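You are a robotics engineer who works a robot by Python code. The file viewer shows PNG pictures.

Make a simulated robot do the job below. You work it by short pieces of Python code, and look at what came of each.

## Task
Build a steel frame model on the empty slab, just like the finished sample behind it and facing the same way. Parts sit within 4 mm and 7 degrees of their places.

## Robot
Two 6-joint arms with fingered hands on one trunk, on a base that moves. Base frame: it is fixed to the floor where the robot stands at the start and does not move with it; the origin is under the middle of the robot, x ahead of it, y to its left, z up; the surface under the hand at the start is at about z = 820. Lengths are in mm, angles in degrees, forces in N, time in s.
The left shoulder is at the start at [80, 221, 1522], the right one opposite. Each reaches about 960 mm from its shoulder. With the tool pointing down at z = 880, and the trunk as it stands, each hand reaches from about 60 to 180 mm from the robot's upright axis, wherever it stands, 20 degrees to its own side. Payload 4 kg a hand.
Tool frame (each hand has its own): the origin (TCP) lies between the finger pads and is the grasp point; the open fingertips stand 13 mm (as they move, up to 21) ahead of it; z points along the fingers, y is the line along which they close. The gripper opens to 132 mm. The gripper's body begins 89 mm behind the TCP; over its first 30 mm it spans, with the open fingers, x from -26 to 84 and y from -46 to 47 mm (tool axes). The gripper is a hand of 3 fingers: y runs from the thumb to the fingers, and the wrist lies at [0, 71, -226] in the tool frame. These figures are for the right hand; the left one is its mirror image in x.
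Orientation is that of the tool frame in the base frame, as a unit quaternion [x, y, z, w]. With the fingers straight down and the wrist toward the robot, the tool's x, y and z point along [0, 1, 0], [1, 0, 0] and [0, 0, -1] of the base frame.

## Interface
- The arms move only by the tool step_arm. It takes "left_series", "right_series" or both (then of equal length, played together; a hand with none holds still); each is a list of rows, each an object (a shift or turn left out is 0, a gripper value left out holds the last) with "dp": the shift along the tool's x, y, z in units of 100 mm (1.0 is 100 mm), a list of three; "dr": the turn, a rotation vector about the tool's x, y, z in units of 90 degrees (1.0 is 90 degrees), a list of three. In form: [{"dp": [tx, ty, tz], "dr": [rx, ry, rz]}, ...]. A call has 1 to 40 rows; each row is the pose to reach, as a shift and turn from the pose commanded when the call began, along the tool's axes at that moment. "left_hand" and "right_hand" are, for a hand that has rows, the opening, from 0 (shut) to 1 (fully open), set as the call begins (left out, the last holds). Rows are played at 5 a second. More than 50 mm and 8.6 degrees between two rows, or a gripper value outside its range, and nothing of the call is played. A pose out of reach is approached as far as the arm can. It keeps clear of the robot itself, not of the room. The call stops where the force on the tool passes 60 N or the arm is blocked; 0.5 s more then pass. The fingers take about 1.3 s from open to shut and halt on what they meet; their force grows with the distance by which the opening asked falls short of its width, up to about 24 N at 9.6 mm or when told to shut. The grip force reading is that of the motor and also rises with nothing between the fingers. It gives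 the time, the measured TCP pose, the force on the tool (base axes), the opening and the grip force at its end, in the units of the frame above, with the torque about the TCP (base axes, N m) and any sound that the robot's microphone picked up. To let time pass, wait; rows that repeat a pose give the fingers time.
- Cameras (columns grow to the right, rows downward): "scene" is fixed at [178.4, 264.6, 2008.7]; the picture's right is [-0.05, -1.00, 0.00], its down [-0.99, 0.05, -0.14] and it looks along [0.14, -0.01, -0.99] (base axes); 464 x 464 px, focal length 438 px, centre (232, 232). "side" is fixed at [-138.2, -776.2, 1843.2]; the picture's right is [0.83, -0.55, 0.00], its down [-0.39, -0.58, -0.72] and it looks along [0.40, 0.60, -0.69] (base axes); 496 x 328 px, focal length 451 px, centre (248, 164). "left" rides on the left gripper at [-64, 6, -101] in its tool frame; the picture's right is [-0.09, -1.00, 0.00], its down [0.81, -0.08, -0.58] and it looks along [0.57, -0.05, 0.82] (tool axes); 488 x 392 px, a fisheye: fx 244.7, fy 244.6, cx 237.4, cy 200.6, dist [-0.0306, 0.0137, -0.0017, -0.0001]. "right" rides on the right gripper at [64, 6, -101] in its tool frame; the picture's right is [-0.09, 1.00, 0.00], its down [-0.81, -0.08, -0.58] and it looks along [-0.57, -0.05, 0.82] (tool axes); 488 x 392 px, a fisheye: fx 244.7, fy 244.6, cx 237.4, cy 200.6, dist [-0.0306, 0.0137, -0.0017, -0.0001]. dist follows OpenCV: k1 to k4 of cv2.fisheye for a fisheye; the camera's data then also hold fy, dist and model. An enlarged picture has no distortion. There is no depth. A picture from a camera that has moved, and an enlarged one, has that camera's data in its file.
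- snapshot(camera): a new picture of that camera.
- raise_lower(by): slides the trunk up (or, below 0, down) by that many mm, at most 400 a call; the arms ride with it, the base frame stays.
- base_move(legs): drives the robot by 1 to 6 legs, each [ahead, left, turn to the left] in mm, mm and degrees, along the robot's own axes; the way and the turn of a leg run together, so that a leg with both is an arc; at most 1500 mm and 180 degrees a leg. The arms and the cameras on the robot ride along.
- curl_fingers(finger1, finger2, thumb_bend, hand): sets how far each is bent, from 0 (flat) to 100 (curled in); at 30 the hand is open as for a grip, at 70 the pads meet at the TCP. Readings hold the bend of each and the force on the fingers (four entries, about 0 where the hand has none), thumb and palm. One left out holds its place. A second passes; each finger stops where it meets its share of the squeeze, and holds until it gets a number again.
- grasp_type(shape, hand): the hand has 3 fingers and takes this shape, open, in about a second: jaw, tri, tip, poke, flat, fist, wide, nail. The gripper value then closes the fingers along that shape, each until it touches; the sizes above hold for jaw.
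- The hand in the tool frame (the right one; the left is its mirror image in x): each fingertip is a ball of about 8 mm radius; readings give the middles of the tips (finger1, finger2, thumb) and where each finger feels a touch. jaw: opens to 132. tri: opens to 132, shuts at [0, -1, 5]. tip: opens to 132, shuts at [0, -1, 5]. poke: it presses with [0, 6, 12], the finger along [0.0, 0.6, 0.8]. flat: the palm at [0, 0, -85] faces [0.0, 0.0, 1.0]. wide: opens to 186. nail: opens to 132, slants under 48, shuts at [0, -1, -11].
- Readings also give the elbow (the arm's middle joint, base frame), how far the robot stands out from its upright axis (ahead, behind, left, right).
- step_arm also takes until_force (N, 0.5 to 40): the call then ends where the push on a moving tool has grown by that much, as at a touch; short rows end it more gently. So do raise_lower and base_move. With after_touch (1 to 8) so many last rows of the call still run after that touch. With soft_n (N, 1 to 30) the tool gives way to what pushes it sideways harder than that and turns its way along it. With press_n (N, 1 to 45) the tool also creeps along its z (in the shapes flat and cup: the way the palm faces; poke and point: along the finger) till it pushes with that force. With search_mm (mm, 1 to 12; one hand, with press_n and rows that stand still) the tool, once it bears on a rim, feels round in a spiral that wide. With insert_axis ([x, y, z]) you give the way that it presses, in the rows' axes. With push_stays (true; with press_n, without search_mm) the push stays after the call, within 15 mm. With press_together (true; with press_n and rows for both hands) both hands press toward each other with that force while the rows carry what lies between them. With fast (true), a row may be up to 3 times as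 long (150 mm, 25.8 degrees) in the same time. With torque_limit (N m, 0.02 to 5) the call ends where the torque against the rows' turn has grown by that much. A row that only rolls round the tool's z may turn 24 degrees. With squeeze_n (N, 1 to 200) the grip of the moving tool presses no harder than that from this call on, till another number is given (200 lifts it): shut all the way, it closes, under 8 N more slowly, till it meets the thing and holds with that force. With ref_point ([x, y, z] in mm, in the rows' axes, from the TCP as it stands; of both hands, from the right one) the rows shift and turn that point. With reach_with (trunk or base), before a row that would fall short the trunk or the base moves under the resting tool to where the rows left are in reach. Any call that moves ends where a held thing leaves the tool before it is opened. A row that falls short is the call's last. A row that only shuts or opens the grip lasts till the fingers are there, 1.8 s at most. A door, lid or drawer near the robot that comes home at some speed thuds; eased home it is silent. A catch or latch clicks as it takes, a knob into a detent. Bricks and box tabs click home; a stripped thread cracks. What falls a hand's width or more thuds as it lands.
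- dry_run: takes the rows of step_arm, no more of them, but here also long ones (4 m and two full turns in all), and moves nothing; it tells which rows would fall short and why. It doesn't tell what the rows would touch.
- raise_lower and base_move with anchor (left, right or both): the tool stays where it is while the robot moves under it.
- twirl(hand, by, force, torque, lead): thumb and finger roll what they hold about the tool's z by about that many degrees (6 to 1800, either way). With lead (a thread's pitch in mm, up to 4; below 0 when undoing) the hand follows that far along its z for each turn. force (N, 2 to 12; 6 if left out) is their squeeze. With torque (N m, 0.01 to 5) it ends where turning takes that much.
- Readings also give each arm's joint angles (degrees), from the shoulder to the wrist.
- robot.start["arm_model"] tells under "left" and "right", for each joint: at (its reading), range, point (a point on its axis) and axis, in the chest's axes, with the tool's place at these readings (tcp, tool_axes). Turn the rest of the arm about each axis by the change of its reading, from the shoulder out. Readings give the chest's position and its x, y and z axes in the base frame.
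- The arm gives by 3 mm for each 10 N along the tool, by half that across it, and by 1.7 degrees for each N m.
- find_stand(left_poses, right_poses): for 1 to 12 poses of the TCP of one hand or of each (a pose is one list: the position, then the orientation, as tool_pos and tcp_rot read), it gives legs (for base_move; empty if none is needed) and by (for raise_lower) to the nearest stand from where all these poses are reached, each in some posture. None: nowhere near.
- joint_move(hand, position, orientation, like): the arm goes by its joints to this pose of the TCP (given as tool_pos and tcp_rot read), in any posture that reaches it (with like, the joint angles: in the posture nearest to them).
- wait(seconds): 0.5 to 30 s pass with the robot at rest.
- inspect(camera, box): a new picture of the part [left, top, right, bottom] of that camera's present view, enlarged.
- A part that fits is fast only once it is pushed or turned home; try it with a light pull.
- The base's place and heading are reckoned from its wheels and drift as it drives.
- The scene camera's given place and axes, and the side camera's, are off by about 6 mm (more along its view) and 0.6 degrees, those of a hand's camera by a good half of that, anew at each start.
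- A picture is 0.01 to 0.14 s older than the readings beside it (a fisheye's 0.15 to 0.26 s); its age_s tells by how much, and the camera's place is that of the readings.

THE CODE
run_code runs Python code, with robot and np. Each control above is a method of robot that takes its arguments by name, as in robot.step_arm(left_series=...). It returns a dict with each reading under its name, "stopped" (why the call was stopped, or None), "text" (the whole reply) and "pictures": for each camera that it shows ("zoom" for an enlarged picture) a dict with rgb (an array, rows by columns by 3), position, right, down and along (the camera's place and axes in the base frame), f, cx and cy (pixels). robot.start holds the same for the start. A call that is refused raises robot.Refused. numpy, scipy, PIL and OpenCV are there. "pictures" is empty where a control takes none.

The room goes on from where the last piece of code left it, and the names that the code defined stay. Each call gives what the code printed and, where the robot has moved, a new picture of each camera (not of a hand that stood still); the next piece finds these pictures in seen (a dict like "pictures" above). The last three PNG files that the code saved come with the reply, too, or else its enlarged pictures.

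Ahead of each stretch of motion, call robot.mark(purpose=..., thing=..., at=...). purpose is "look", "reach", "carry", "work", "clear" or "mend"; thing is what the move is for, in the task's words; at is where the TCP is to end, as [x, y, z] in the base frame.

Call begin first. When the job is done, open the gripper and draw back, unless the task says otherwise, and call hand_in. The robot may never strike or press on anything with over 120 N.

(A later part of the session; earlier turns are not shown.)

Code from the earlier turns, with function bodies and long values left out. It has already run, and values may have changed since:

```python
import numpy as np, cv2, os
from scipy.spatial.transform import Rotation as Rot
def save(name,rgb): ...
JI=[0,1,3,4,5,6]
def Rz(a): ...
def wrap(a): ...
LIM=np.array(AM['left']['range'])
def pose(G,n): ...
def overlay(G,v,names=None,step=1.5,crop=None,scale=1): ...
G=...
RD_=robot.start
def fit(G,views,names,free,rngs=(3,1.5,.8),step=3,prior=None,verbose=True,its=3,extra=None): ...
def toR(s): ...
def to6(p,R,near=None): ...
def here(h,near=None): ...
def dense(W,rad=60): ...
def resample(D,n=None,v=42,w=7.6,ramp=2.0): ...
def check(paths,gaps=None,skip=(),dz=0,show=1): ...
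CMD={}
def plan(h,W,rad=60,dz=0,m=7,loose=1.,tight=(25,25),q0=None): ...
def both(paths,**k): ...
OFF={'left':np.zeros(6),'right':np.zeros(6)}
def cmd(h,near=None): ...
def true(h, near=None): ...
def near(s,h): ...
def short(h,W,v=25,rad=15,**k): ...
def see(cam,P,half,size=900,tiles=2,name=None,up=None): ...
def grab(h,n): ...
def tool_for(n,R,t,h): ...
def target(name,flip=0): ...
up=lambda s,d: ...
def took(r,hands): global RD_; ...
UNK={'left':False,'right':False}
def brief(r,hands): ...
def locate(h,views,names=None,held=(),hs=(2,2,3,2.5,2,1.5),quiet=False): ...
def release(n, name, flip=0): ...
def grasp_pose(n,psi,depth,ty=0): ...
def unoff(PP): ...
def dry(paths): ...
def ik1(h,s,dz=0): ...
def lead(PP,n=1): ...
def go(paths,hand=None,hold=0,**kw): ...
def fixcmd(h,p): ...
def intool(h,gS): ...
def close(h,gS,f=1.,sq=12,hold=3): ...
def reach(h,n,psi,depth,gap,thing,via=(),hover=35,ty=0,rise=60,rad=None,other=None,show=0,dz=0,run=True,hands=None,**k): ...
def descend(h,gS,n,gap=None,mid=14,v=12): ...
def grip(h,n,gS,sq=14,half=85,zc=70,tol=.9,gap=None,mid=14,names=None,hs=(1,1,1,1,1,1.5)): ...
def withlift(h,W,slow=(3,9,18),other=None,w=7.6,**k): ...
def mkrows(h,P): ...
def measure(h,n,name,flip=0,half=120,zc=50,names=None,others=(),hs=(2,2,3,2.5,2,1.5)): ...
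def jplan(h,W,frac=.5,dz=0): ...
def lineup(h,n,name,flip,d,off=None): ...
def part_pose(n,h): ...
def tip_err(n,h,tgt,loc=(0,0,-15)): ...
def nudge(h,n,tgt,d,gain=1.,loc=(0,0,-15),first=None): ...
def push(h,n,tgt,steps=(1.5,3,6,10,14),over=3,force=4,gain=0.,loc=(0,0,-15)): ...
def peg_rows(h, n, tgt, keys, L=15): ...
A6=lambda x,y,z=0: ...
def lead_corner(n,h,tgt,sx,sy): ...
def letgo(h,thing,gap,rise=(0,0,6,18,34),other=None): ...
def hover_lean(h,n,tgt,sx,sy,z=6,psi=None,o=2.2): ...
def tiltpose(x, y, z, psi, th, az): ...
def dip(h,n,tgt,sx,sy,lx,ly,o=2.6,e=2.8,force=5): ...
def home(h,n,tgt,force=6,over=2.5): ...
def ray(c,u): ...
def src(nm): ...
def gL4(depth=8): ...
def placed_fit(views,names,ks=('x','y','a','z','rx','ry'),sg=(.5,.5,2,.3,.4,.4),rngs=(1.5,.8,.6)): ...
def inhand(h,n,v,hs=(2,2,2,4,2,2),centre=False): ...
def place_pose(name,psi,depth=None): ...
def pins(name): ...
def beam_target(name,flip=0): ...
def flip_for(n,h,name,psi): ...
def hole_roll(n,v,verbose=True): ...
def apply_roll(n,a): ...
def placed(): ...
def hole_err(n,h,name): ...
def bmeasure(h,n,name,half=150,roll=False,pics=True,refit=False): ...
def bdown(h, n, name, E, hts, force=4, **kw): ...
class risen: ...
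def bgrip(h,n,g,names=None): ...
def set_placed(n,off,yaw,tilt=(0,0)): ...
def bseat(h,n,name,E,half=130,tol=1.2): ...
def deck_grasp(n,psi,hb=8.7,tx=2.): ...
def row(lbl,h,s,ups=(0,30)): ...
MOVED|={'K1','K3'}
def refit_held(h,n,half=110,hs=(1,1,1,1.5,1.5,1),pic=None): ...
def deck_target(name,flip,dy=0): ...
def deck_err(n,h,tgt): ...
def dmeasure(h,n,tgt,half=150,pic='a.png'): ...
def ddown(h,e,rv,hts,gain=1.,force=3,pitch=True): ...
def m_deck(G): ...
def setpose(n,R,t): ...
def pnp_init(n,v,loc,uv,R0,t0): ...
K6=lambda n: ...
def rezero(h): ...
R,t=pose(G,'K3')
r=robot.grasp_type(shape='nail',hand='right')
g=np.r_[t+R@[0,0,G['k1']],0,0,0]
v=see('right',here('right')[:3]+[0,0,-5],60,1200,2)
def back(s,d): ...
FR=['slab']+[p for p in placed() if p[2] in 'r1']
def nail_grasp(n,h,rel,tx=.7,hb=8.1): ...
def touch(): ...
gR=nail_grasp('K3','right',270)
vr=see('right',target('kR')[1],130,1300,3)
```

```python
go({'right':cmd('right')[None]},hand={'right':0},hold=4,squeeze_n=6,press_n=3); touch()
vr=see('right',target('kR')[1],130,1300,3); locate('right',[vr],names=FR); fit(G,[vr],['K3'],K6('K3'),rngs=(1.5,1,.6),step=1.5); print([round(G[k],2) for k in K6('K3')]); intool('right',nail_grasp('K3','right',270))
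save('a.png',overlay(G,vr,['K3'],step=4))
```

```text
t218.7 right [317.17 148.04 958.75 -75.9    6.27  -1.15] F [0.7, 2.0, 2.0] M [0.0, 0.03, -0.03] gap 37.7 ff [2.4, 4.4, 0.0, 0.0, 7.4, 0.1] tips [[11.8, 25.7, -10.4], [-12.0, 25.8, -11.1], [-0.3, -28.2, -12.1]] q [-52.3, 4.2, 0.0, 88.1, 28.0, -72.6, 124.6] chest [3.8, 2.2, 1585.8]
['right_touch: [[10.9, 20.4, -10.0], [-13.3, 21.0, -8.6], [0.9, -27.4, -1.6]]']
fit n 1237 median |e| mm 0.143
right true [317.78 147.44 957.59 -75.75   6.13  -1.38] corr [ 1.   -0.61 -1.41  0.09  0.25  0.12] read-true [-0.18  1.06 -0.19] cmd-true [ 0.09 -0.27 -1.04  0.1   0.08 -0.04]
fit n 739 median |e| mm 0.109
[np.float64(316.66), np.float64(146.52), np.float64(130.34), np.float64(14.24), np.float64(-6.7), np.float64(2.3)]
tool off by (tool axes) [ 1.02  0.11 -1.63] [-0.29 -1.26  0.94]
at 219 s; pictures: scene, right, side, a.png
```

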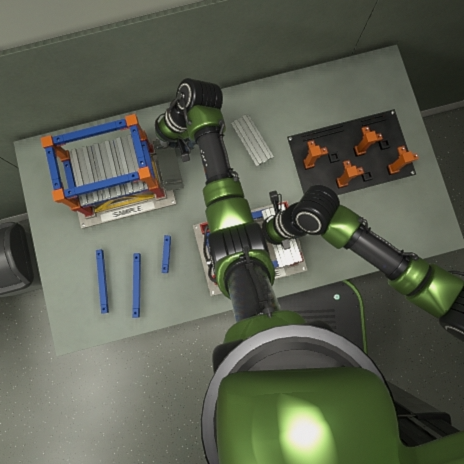

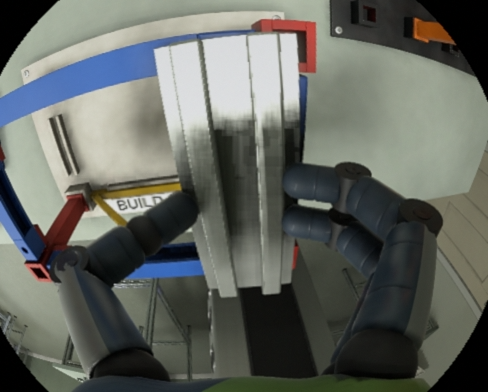

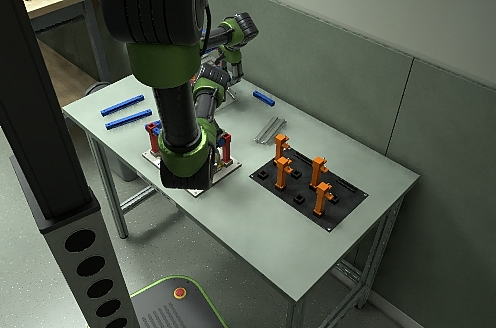

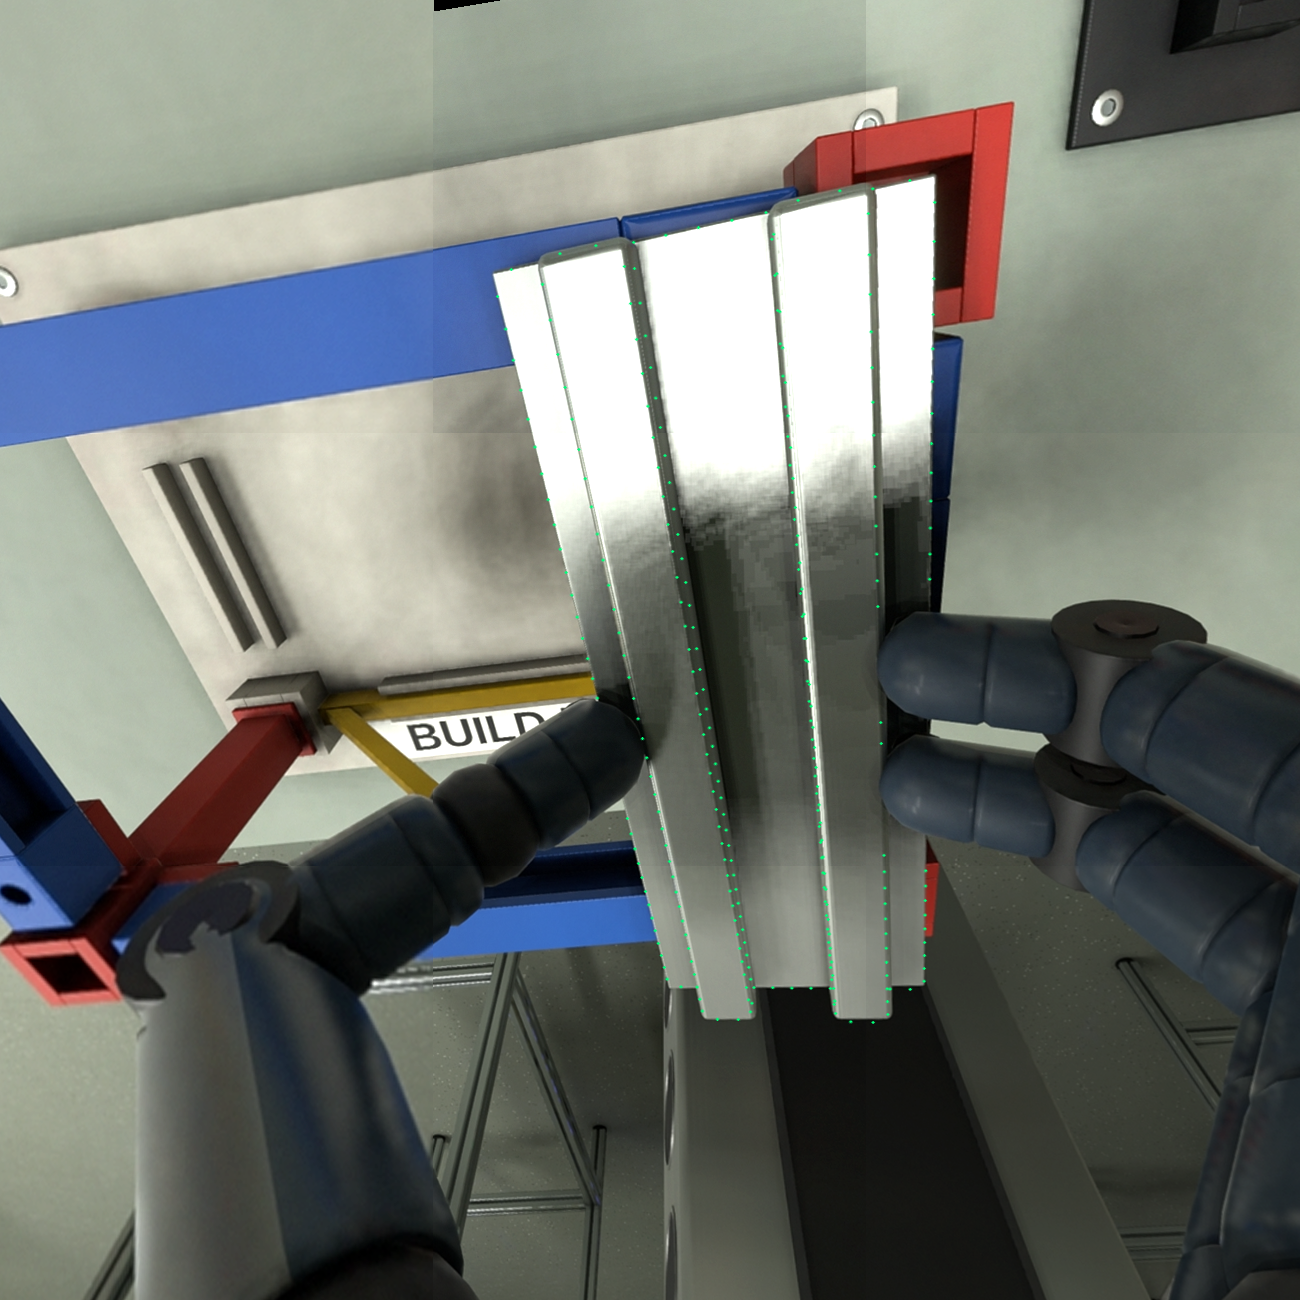

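```python
grab('right','K3'); fr=flip_for('K3','right','kR',282); tgR=deck_target('kR',fr,-.3); sR=near(tool_for('K3',*tgR,'right'),'right'); c=cmd('right'); print(c,sR)
e_=up(sR,9)+OFF['right']; m1=c*.85+e_*.15; m1[2]=c[2]+4; m2=c*.3+e_*.7; m2[2]=c[2]+4.5; m2[4:]=e_[4:]
P=resample(dense([c,m1,m2,e_],4),v=5,w=2,ramp=1.5); check({'right':P-OFF['right']},{'right':38},show=1)
go({'right':P},hold=1); touch()
e,rv=dmeasure('right','K3',tgR,half=130)
```

```text
in hand [-1.14 -0.16  7.24]
[317.87 147.16 956.55 -75.65   6.21  -1.42] [316.87 165.51 950.1  -77.99  -0.58   0.91]
 0 | r [318 148 959 -76   6  -1] q[-52   4  88  29 -73 124] m 42   -0 p_1R held    1 p_rBR | arms 49
 1 | r [318 151 962 -76   5  -1] q[-52   4  89  29 -72 124] m 43    2 p_1R held    3 p_rBR | arms 50
 2 | r [317 154 962 -77   3   0] q[-51   3  89  31 -71 123] m 44    1 p_1R held    3 p_rBR | arms 53
 3 | r [317 157 962 -77   1   0] q[-51   3  90  32 -69 123] m 46    1 p_1R held    3 p_rBR | arms 57
 4 | r [317 160 962 -77   0   1] q[-51   2  90  33 -67 122] m 48   -0 p_1R held    3 p_rFR | arms 59
 5 | r [317 164 960 -78  -1   1] q[-51   3  89  33 -67 122] m 48    0 p_1R held    4 p_1F | arms 58
 6 | r [317 166 959 -78  -1   1] q[-52   3  89  33 -66 123] m 49    1 p_1R held    4 p_1F | arms 57
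{'right m': (42.2, 0), 'right': (-0.5, 'p_1R', 0), 'arms': (49, 0)}
t220.6 right [316.07 166.86 958.97 -78.13  -0.7    0.92] F [-0.2, 0.0, -1.1] M [-0.01, 0.05, -0.04] gap 37.6 ff [2.5, 2.6, 0.0, 0.0, 5.3, 0.0] tips [[11.8, 25.7, -10.4], [-12.5, 26.6, -9.8], [-0.3, -28.2, -12.1]] q [-51.9, 2.5, 0.0, 89.1, 32.6, -66.0, 122.8] chest [4.1, 2.0, 1585.8]
['right_touch: [[11.5, 19.3, -10.6], [-11.5, 19.9, -10.6], [1.0, -27.8, -1.9]]']
fit n 972 median |e| mm 0.117
right true [316.62 163.79 958.72 -78.    -0.63   0.79] corr [ 0.73 -2.77 -0.37 -0.09  0.11  0.13] read-true [ 0.08  1.71 -1.22] cmd-true [ 0.35  1.45 -0.66  0.11  0.14  0.08]
held [-0.95 -0.08  7.55  0.    0.07  0.01]
panel vs place (slab axes) [-0.44 -1.69  8.32] turn [ 0.06  0.05 -0.02]
at 221 s; pictures: scene, right, side, a.png
```

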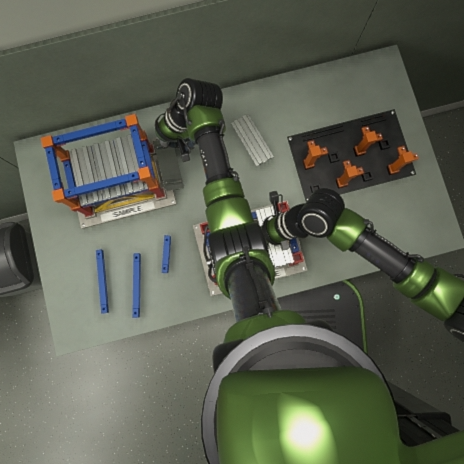

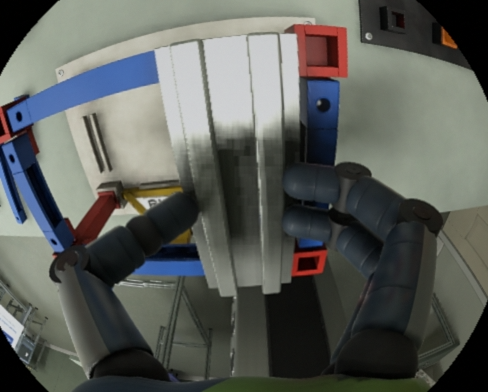

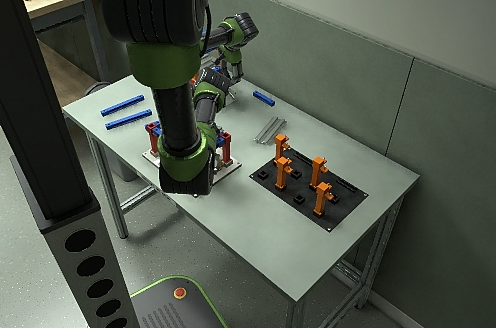

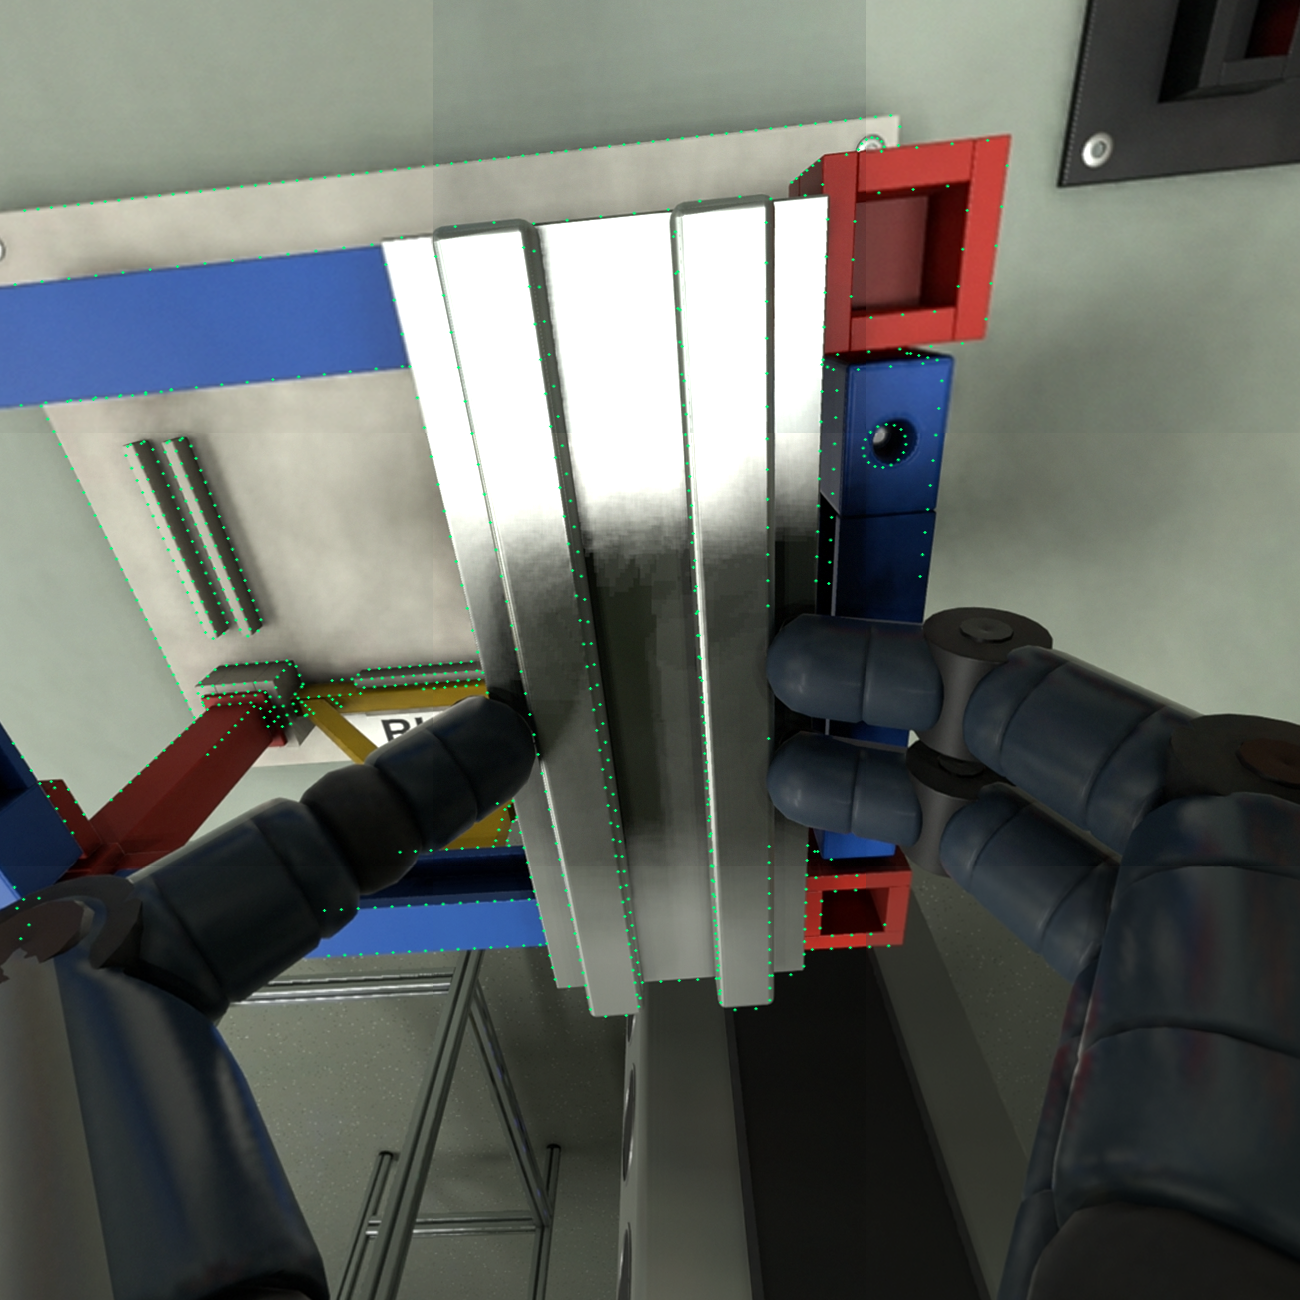

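```python
ddown('right',e,rv,[7.5,5,2.5,0,-2],gain=1.,force=2.5); touch()
e,rv=dmeasure('right','K3',tgR,half=130)
```

```text
t222.3 right [315.57 167.1  952.46 -78.02  -0.47   0.81] F [-0.6, -0.6, -1.1] M [0.01, -0.03, 0.0] gap 37.8 ff [2.6, 3.7, 0.0, 0.1, 5.3, 0.1] tips [[11.8, 25.7, -10.4], [-11.9, 26.7, -12.0], [-0.3, -28.2, -12.1]] q [-52.1, 2.9, 0.0, 87.4, 32.8, -64.8, 122.2] chest [4.1, 2.1, 1585.8]
  >> stopped in row 5 (right hand): the force on the tool changed by as much as was asked; the commanded pose now lies on the row's line, as far along as the tool got []
['right_touch: [[10.7, 19.4, -10.3], [-13.5, 20.5, -9.2], [-0.1, -27.3, -1.8]]']
fit n 1051 median |e| mm 0.113
right true [316.62 167.06 950.98 -77.97  -0.59   0.76] corr [ 1.16 -0.17 -1.54  0.11  0.07  0.05] read-true [-0.32  0.84  0.92] cmd-true [ 0.41 -0.08 -0.66  0.1   0.09  0.11]
held [-0.95 -0.09  7.49 -0.23  0.15  0.07]
panel vs place (slab axes) [0.25 1.5  0.65] turn [-0.22 -0.   -0.06]
at 222 s; pictures: scene, right, side, a.png
```

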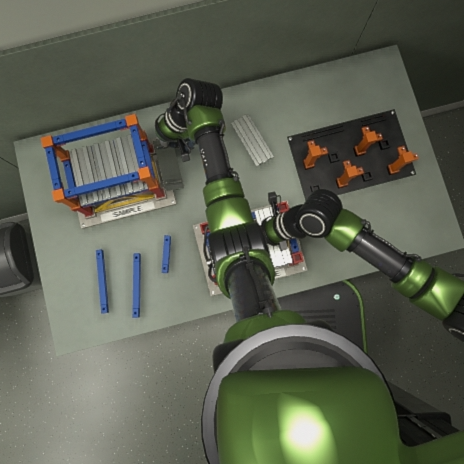

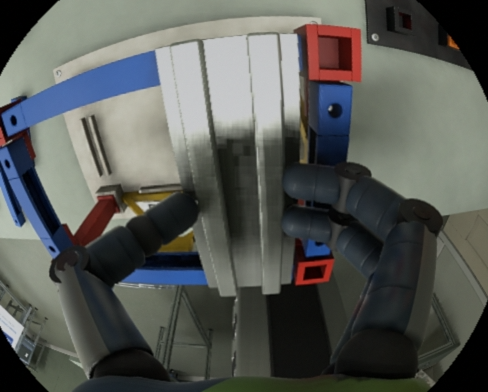

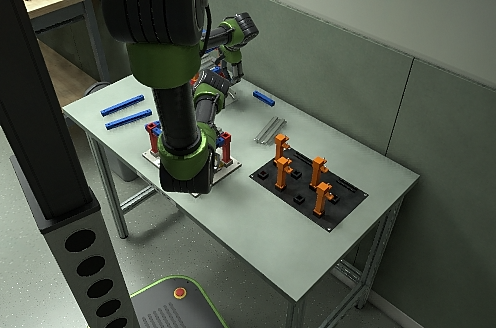

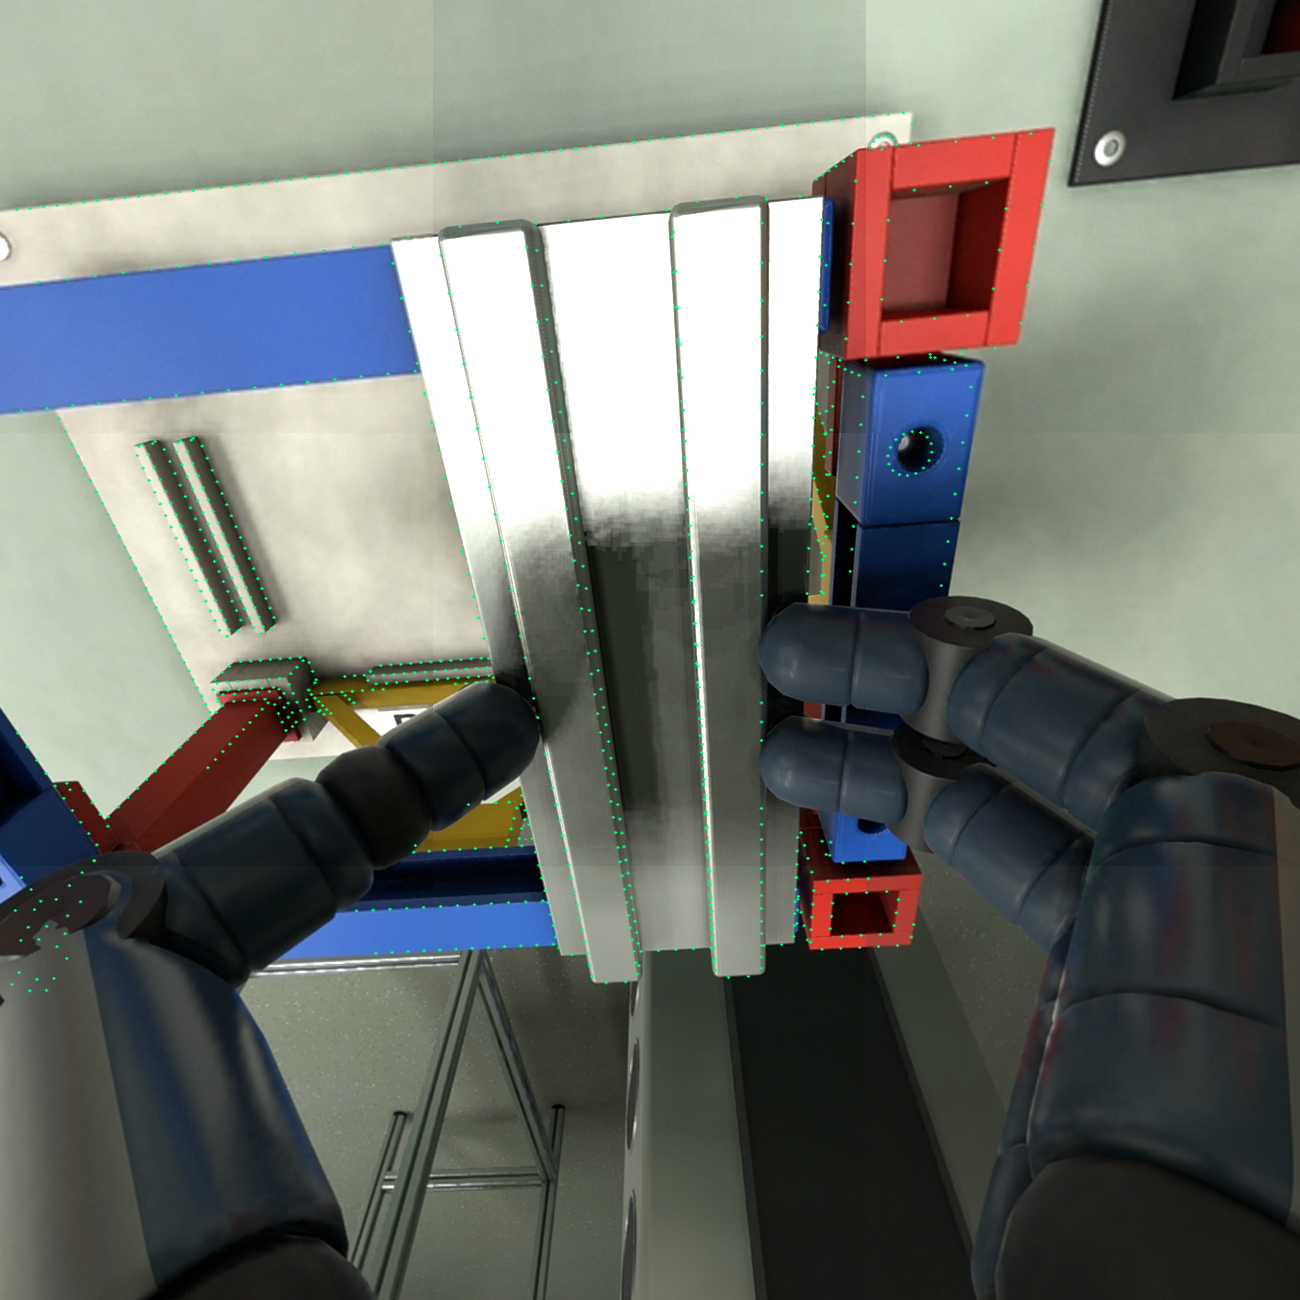

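```python
c=cmd('right'); go({'right':np.array([c+A6(0,-1.2)])},hold=1)
e,rv=dmeasure('right','K3',tgR,half=130,pic=None); touch()
```

```text
t222.8 right [315.54 167.8  951.23 -78.01  -0.6    0.76] F [-0.6, -0.1, -1.0] M [-0.03, -0.05, 0.0] gap 37.8 ff [2.5, 3.5, 0.0, 0.0, 5.4, 0.0] tips [[11.8, 25.7, -10.4], [-11.9, 26.7, -12.0], [-0.3, -28.2, -12.1]] q [-52.0, 2.8, 0.0, 87.6, 32.8, -64.9, 122.1] chest [4.0, 2.0, 1585.8]
fit n 1053 median |e| mm 0.122
right true [316.52 167.   951.14 -78.    -0.61   0.83] corr [ 0.86 -0.82 -0.01  0.02 -0.07  0.01] read-true [-0.92  0.2  -1.14] cmd-true [ 0.77 -1.19 -0.82  0.13  0.11  0.04]
held [-0.93 -0.04  7.59 -0.4   0.06  0.04]
panel vs place (slab axes) [0.18 1.43 0.7 ] turn [-0.36  0.03 -0.05]
['right_touch: [[11.4, 20.6, -10.5], [-11.9, 21.2, -8.8], [0.4, -26.7, -2.2]]']
at 223 s; pictures: scene, side, 1428_zoom.png, 1429_zoom.png, 1430_zoom.png
```

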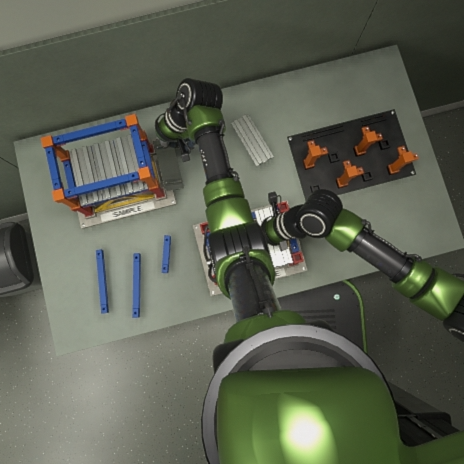

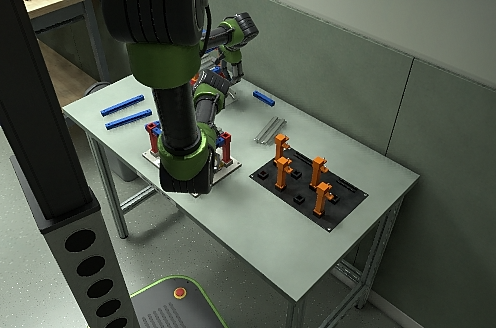

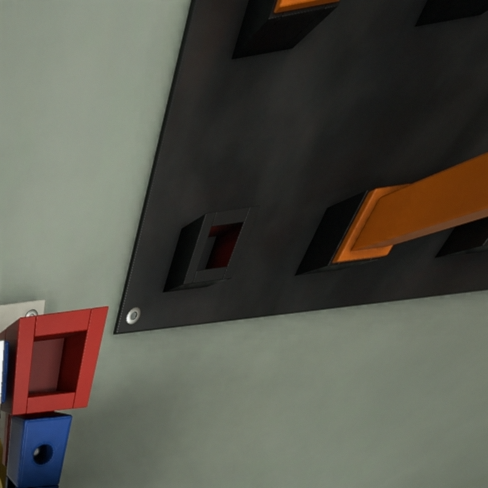

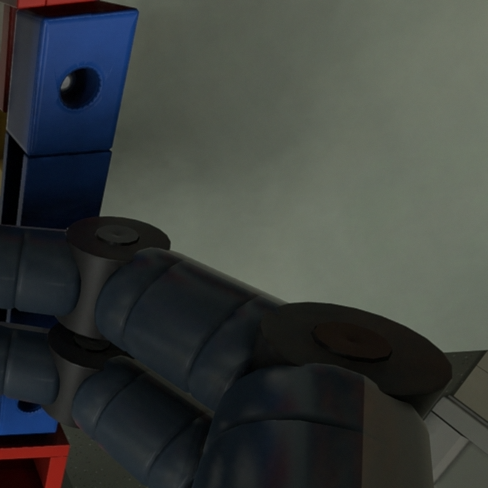

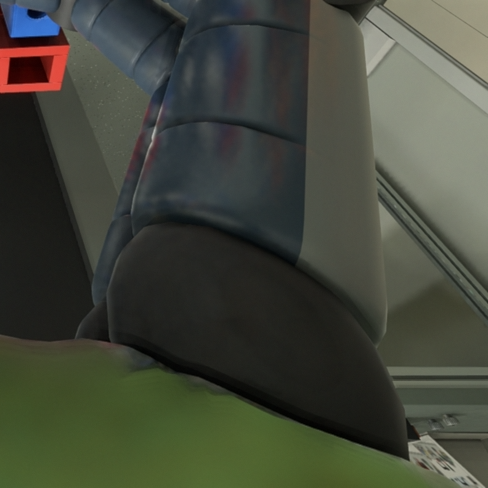

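```python
c=cmd('right'); go({'right':np.array([c+A6(0,-1.5)])},hold=1)
e,rv=dmeasure('right','K3',tgR,half=130,pic='a.png'); touch()
```

```text
t223.2 right [316.87 166.39 951.03 -78.01  -0.56   0.94] F [0.1, -0.3, -0.5] M [0.01, -0.03, 0.05] gap 37.8 ff [2.6, 3.2, 0.1, 0.1, 5.4, 0.0] tips [[11.8, 25.7, -10.4], [-11.9, 26.7, -12.0], [-0.3, -28.2, -12.1]] q [-51.9, 2.6, 0.0, 87.7, 32.8, -64.9, 122.1] chest [4.0, 1.9, 1585.8]
fit n 1046 median |e| mm 0.124
right true [316.31 165.88 951.19 -77.98  -0.62   0.85] corr [-0.38 -0.56  0.05  0.04  0.1   0.03] read-true [-0.01 -0.58  0.21] cmd-true [ 1.29 -1.53 -0.87  0.11  0.12  0.02]
held [-0.92 -0.    7.62 -0.53  0.03  0.03]
panel vs place (slab axes) [-0.25  0.33  0.72] turn [-0.48  0.03 -0.03]
['right_touch: [[11.0, 20.1, -10.5], [-11.6, 20.6, -8.4], [1.2, -27.2, -1.2]]']
at 223 s; pictures: scene, side, a.png
```

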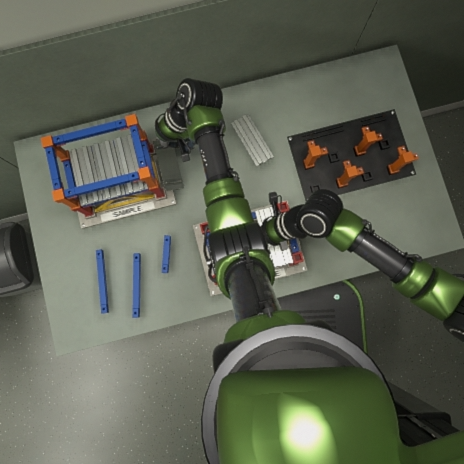

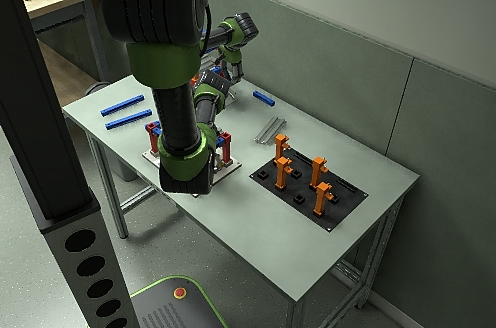

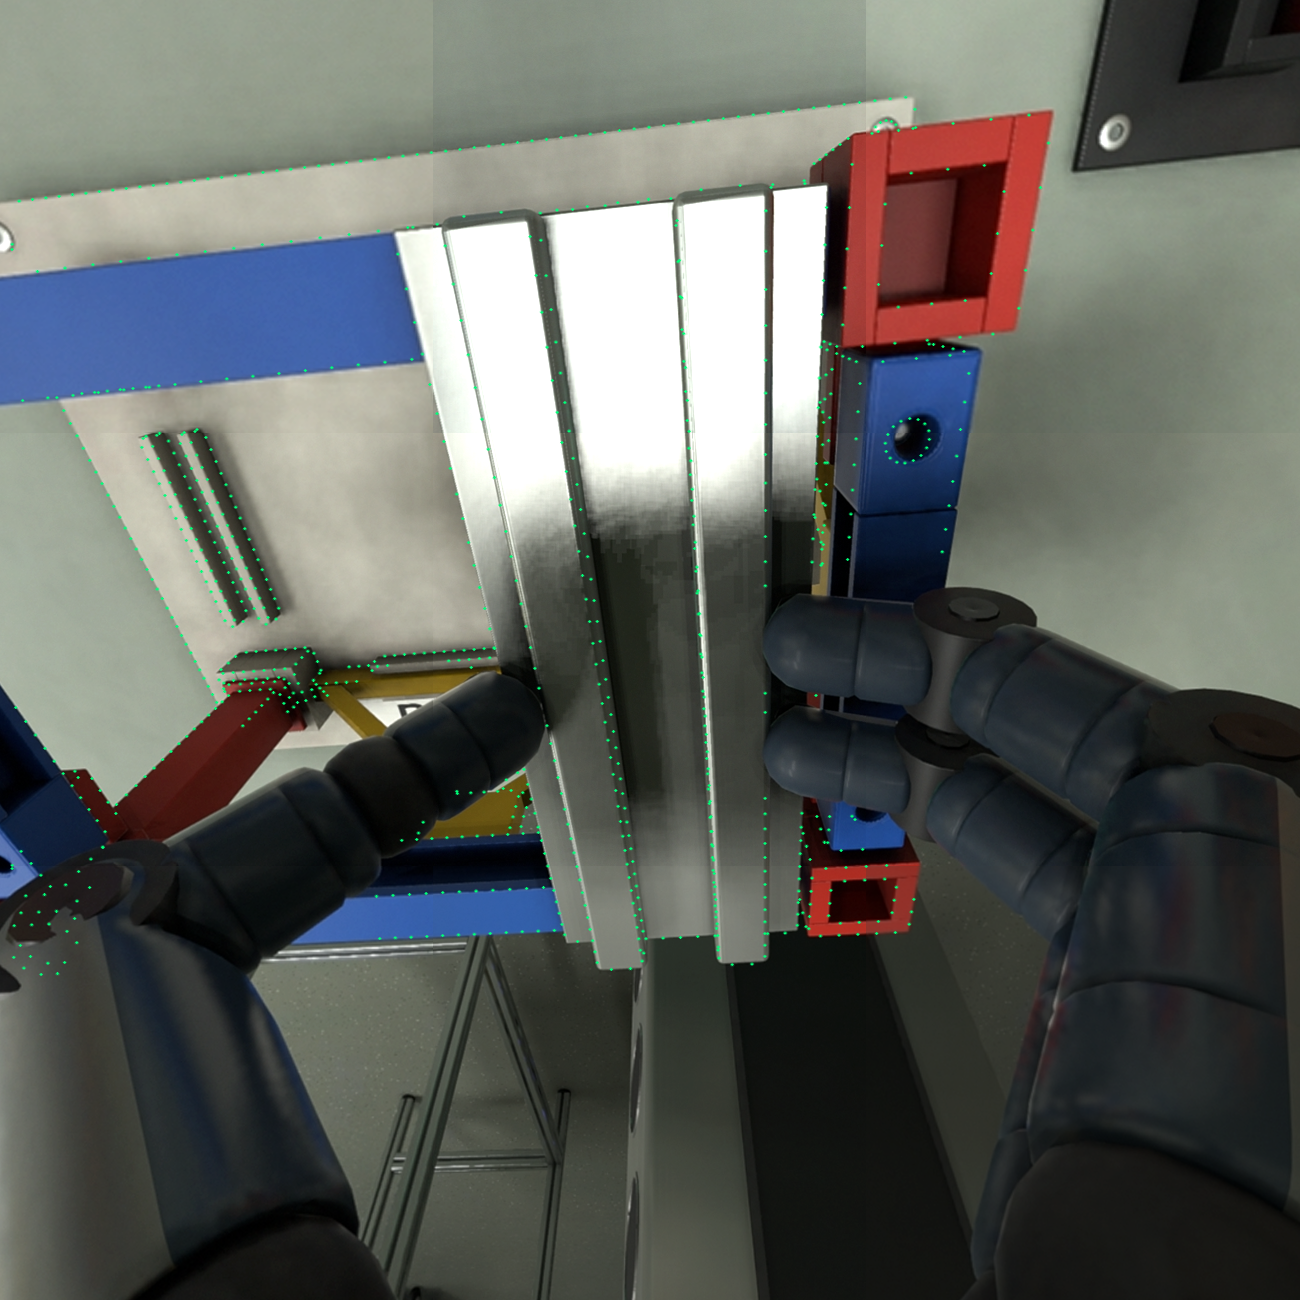

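```python
print(LIM); zc=RD_['chest position'][2]
R1,t1=pose(G,'K1'); nrm=-R1[:,2]; print(nrm,t1,R1)
def cleat_pose(sgn,extra,ush=8,yaw=0):
    z=-nrm; y=R1[:,0]*sgn; Rt=np.c_[np.cross(y,z),y,z]; Rt=Rot.from_rotvec(np.radians(extra)*Rz(12)[:,0]).as_matrix()@Rt@Rz(yaw)
    lowdir=R1[:,1]*(-np.sign(R1[2,1])); p=t1+R1@[0,0,G['k0']]+nrm*8.3+lowdir*ush-Rt@[0,0,4.5]; return to6(p,Rt,0)
for sgn in(1,-1):
  for extra in(0,5,10):
    s=cleat_pose(sgn,extra); print(np.round(s),[ (z,None if ik1('left',s,z-zc)[0] is None else (round(ik1('left',s,z-zc)[1]),np.round(ik1('left',s,z-zc)[0][JI]).tolist())) for z in(1586,1540,1500,1460)])
```

```text
[[-107.  107.]
 [ -66.  124.]
 [   0.    0.]
 [   2.  147.]
 [-164.  164.]
 [-115.  115.]
 [-172.  172.]]
[ 0.06 -0.32  0.94] [545.23 434.63 841.43] [[ 0.98  0.2  -0.06]
 [ 0.2  -0.92  0.32]
 [ 0.01 -0.33 -0.94]]
[547. 425. 845.  12.   1.  19.] [(1586, None), (1540, None), (1500, (11, [15.0, 41.0, 23.0, -17.0, -104.0, 6.0])), (1460, (-2, [15.0, 34.0, 44.0, -19.0, -117.0, 2.0]))]
[547. 425. 845.  12.   1.  24.] [(1586, None), (1540, None), (1500, None), (1460, (-1, [13.0, 34.0, 41.0, -21.0, -116.0, 6.0]))]
[547. 424. 845.  12.   1.  29.] [(1586, None), (1540, None), (1500, None), (1460, (0, [11.0, 36.0, 38.0, -24.0, -115.0, 10.0]))]
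[ 547.  425.  845. -168.   -1.  -19.] [(1586, (2, [16.0, 14.0, 52.0, -28.0, -26.0, -170.0])), (1540, (-6, [16.0, 10.0, 66.0, -21.0, -35.0, -178.0])), (1500, (-6, [16.0, 8.0, 76.0, -18.0, -42.0, 178.0])), (1460, (-3, [16.0, 7.0, 84.0, -16.0, -49.0, 175.0]))]
[ 547.  425.  845. -168.   -1.  -24.] [(1586, (13, [13.0, 15.0, 49.0, -41.0, -27.0, -159.0])), (1540, (1, [13.0, 10.0, 64.0, -31.0, -35.0, -171.0])), (1500, (-5, [13.0, 8.0, 74.0, -26.0, -42.0, -177.0])), (1460, (-7, [13.0, 7.0, 82.0, -23.0, -48.0, 179.0]))]
[ 547.  424.  845. -168.   -1.  -29.] [(1586, (23, [11.0, 16.0, 46.0, -54.0, -28.0, -149.0])), (1540, (8, [11.0, 11.0, 62.0, -41.0, -36.0, -164.0])), (1500, (0, [11.0, 9.0, 72.0, -35.0, -42.0, -172.0])), (1460, (-5, [11.0, 7.0, 81.0, -31.0, -48.0, -177.0]))]
at 223 s; pictures: none, as the robot has not moved
```

```python
release('K3','kR',fr); set_placed('p_kR',[-.25,0,.5],0); MOVED.discard('K1')
gL=near(cleat_pose(-1,5,ush=7),'left'); print(gL)
OFF['left']=np.array([2.4,6.7,-2.8,.2,-.3,-.4])
cL=cmd('left'); W=[cL,cL+A6(0,-35,-5)+[0,0,0,-35,0,-8],back(gL,85)+OFF['left'],back(gL,24)+OFF['left']]
DL=plan('left',W,rad=[40,35])
with risen('right',40):
    cR=cmd('right'); pk_=near([545,-400,1075,257,0,0],'right'); DR=plan('right',[cR,cR*.8+pk_*.2+[0,0,45,0,0,0],pk_],rad=[60])
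    PP=both({'left':DL,'right':DR}); check(unoff(PP),{'left':122,'right':42},show=1)
check({'left':np.array([back(gL,12),gL])},{'left':122},skip=['K1'])
for z in(1586,1560,1540,1520):
    print(z,[round(ik1('left',np.array([556,380,zz,-78,4,0.]),z-zc)[1]) for zz in(836,870)],[round(ik1('left',np.array([568,329,zz,-78,1,0.]),z-zc)[1]) for zz in(826,860)],[round(ik1('left',up(place_pose('kL',282),d),z-zc)[1]) for d in(-16,14)],[round(ik1('left',up(place_pose('kM',282),d),z-zc)[1]) for d in(-16,14)],[round(ik1('left',up(place_pose('kM',102),d),z-zc)[1]) for d in(-16,14)],[round(ik1('left',up(grasp_pose('K2',ps,0),-16),z-zc)[1]) for ps in(117,297)])
```

```text
[ 547.06  425.64  845.32 -168.3    -0.64  -24.18]
 0 | l [563 381 946 -79   2   0] q[ 11  21  63 -38 -85 -87] m 30   10 s_1R | r [320 157 996 -78  -1   1] q[-51   2  96  32 -72 126] m 43   24 p_kR | arms 46
 1 | l [564 377 945 -84   2  -1] q[ 10  20  63 -39 -83 -91] m 32   14 s_1R | r [ 330  132 1010  -80   -1    1] q[-47   0 101  32 -75 125] m 40   38 p_kR | arms 57
 2 | l [565 371 944 -91   2  -3] q[ 10  20  64 -38 -81 -96] m 34   21 s_1R | r [ 344   97 1029  -81   -1    1] q[-42  -2 106  33 -80 124] m 35   61 p_kR | arms 76
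 3 | l [566 365 943 -98   2  -4] q[   9   20   64  -38  -78 -102] m 37   26 s_oBR | r [ 358   61 1044  -83   -1    1] q[-36  -4 110  35 -85 122] m 30   88 p_1R | arms 103
 4 | l [ 567  360  943 -104    2   -5] q[   8   19   65  -38  -75 -107] m 40   33 s_oBR | r [ 373   24 1053  -84    0    1] q[-30  -5 113  36 -89 119] m 26  113 p_rBR | arms 135
 5 | l [ 567  356  942 -111    2   -6] q[   8   18   66  -37  -72 -113] m 43   41 s_oBR | r [ 389  -14 1057  -86    0    1] q[-23  -6 114  38 -92 116] m 23  114 c01 | arms 171
 6 | l [ 567  354  941 -117    2   -7] q[   8   18   67  -37  -70 -119] m 45   49 s_oBR | r [ 404  -53 1058  -88    0    1] q[-16  -6 114  39 -95 112] m 20  114 c01 | arms 207
 7 | l [ 565  354  940 -124    2   -8] q[   7   17   68  -36  -67 -125] m 45   55 s_rBR | r [ 420  -91 1060  -89    0    0] q[ -9  -5 114  40 -99 109] m 16  114 c01 | arms 241
 8 | l [ 562  356  938 -131    2  -10] q[   7   15   69  -35  -64 -132] m 40   58 s_2R | r [ 435 -130 1062  -91    0    0] q[  -3   -3  113   41 -102  106] m 13  115 c03 | arms 276
 9 | l [ 558  359  937 -137    1  -12] q[   7   14   70  -34  -61 -138] m 34   55 s_2R | r [ 451 -168 1064  -93    0    0] q[   3   -1  111   42 -105  103] m 10  112 c03 | arms 302
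10 | l [ 554  363  935 -144    1  -13] q[   7   12   72  -33  -58 -145] m 27   51 s_2R | r [ 466 -206 1066  -95    0    0] q[   9    2  108   43 -107  100] m  8  113 c03 | arms 302
11 | l [ 551  367  934 -150    1  -16] q[   8   11   73  -32  -55 -151] m 21   49 s_2R | r [ 482 -245 1068  -96    0    0] q[  14    5  105   43 -109   97] m  6  114 c03 | arms 302
12 | l [ 550  373  933 -156    0  -18] q[   8   10   74  -31  -51 -158] m 14   47 s_2R | r [ 497 -283 1070  -98    0    0] q[  18    8  101   43 -111   95] m  4  126 c03 | arms 302
13 | l [ 554  383  928 -162   -1  -21] q[   8    9   73  -32  -46 -163] m  9   43 s_2R | r [ 513 -322 1072 -100    0    0] q[  22   12   96   43 -112   92] m  3  146 c03 | arms 302
14 | l [ 553  401  901 -167   -1  -24] q[  10   10   67  -34  -39 -166] m  6   32 s_2R | r [ 528 -360 1074 -101    0    0] q[  26   17   90   42 -112   90] m  3  172 c03 | arms 302
15 | l [ 549  412  876 -168   -1  -24] q[  11   11   60  -36  -34 -165] m  7   29 K1 | r [ 540 -389 1075 -103    0    0] q[  28   20   85   42 -112   88] m  3  195 c03 | arms 302
16 | l [ 549  416  867 -168   -1  -24] q[  12   12   57  -36  -32 -164] m  8   21 K1 | r [ 544 -398 1076 -103    0    0] q[  29   21   84   42 -112   88] m  3  203 c03 | arms 302
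{'left m': (6.2, 14), 'left': (9.6, 's_1R', 0), 'right m': (2.9, 14), 'right': (24.0, 'p_kR', 0), 'arms': (46, 0)}
 0 | l [ 548  421  856 -168   -1  -24] q[  13   13   54  -38  -29 -162] m 10   18 smp | arms 31
 1 | l [ 547  426  845 -168   -1  -24] q[  13   15   50  -41  -27 -160] m 12    6 smp | arms 33
{'left m': (9.8, 0), 'left': (5.8, 'smp', 1), 'arms': (31, 0)}
1586 [19, 41] [-99, 32] [17, 13] [8, 4] [3, 3] [-99, -99]
1560 [38, 37] [27, 35] [14, 10] [5, 1] [3, 3] [29, -99]
1540 [40, 34] [38, 32] [11, 7] [2, -2] [3, 3] [40, -99]
1520 [36, 31] [34, 28] [9, 5] [0, -4] [3, 3] [47, -99]
at 223 s; pictures: none, as the robot has not moved
```

```python
W=[cL,cL+A6(0,-22,-2)+[0,0,0,-8,0,-2],cL+A6(0,-38,-6)+[0,0,0,-40,0,-9],back(gL,85)+OFF['left'],back(gL,24)+OFF['left']]
DL=plan('left',W,rad=[20,40,35])
with risen('right',40):
    cR=cmd('right'); DR=plan('right',[cR,cR*.8+pk_*.2+[0,0,45,0,0,0],pk_],rad=[60]); PP=both({'left':DL,'right':DR}); check(unoff(PP),{'left':122,'right':42},show=0)
letgo('right','right deck panel',42.5,rise=(0,0,3,10,24,40))
if dry(PP):
    robot.mark(purpose='mend',thing='fallen deck panel',at=[float(x) for x in gL[:3]]); go(PP,hand={'left':122/132},hold=2)
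    vl=see('left',pose(G,'K1')[1],130,1200,3); locate('left',[vl],names=['K1','smp','S2','K2']); intool('left',gL); save('a.png',overlay(G,vl,None,step=4))
    vS=see('side',[303,222,900],160,1100,2); vS['caps']=[]; placed_fit([vS],['p_kR','p_1R'],sg=(1,1,.5,.5,.5,.3)); save('b.png',overlay(G,vS,placed(),step=6))
```

```text
{'left m': (6.2, 14), 'left': (12.3, 's_1R', 0), 'right m': (2.9, 14), 'right': (24.0, 'p_kR', 0), 'arms': (45, 0)}
t225.5 right [315.55 165.62 991.79 -77.94  -0.68   0.89] F [0.7, -0.5, -1.0] M [0.01, -0.04, 0.05] gap 42.4 ff [0.0, 0.0, 0.1, 0.1, 0.0, 0.0] tips [[12.0, 29.8, -11.0], [-11.5, 28.7, -11.2], [0.0, -30.8, -11.5]] q [-51.8, 2.3, 0.0, 94.8, 31.5, -70.7, 125.8] chest [3.9, 1.8, 1585.8]
['every row is in reach']
t230.3 left [ 550.42  414.03  867.35 -168.14   -1.14  -24.31] F [-0.9, 0.5, 0.1] M [-0.01, -0.02, -0.01] gap 123.7 ff [0.0, 0.0, 0.1, 0.0, 0.0, 0.0] tips [[-11.6, 69.4, 5.8], [12.0, 68.2, 4.8], [0.2, -70.2, 3.8]] q [12.0, 11.9, 0.0, 58.0, -37.2, -31.2, -163.4] chest [3.7, -0.6, 1585.1]
t230.3 right [ 542.53 -401.57 1075.56 -103.02   -0.3    -0.11] F [0.1, -0.5, 0.0] M [0.0, 0.04, 0.04] gap 42.3 ff [0.1, 0.0, 0.0, 0.1, 0.1, 0.1] tips [[12.0, 29.8, -11.0], [-11.5, 28.7, -11.2], [0.0, -30.8, -11.5]] q [29.6, 20.9, 0.0, 84.3, 42.1, -112.2, 87.5] chest [3.7, -0.6, 1585.1]
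fit n 729 median |e| mm 0.140
left true [ 550.32  413.29  868.81 -168.22   -1.18  -24.28] corr [-0.16 -0.67  1.45 -0.03 -0.04 -0.08] read-true [ 0.48  0.71 -1.61] cmd-true [ 0.89  9.37 -4.4   0.12  0.24 -0.3 ]
tool off by (tool axes) [  2.01  -0.96 -26.65] [ 0.08 -0.54 -0.1 ]
p_kR off (slab axes) [ 0.03  0.41 -0.26] yaw 0.10 tilt [ 0.23 -0.11] sd [0.22 0.44 0.07 0.41 0.07 0.08]
p_1R off (slab axes) [ 0.9  -0.67  0.04] yaw -0.35 tilt [ 0.05 -0.18] sd [0.24 0.43 0.1  0.43 0.23 0.11]
at 230 s; pictures: scene, right, left, side, a.png, b.png
```

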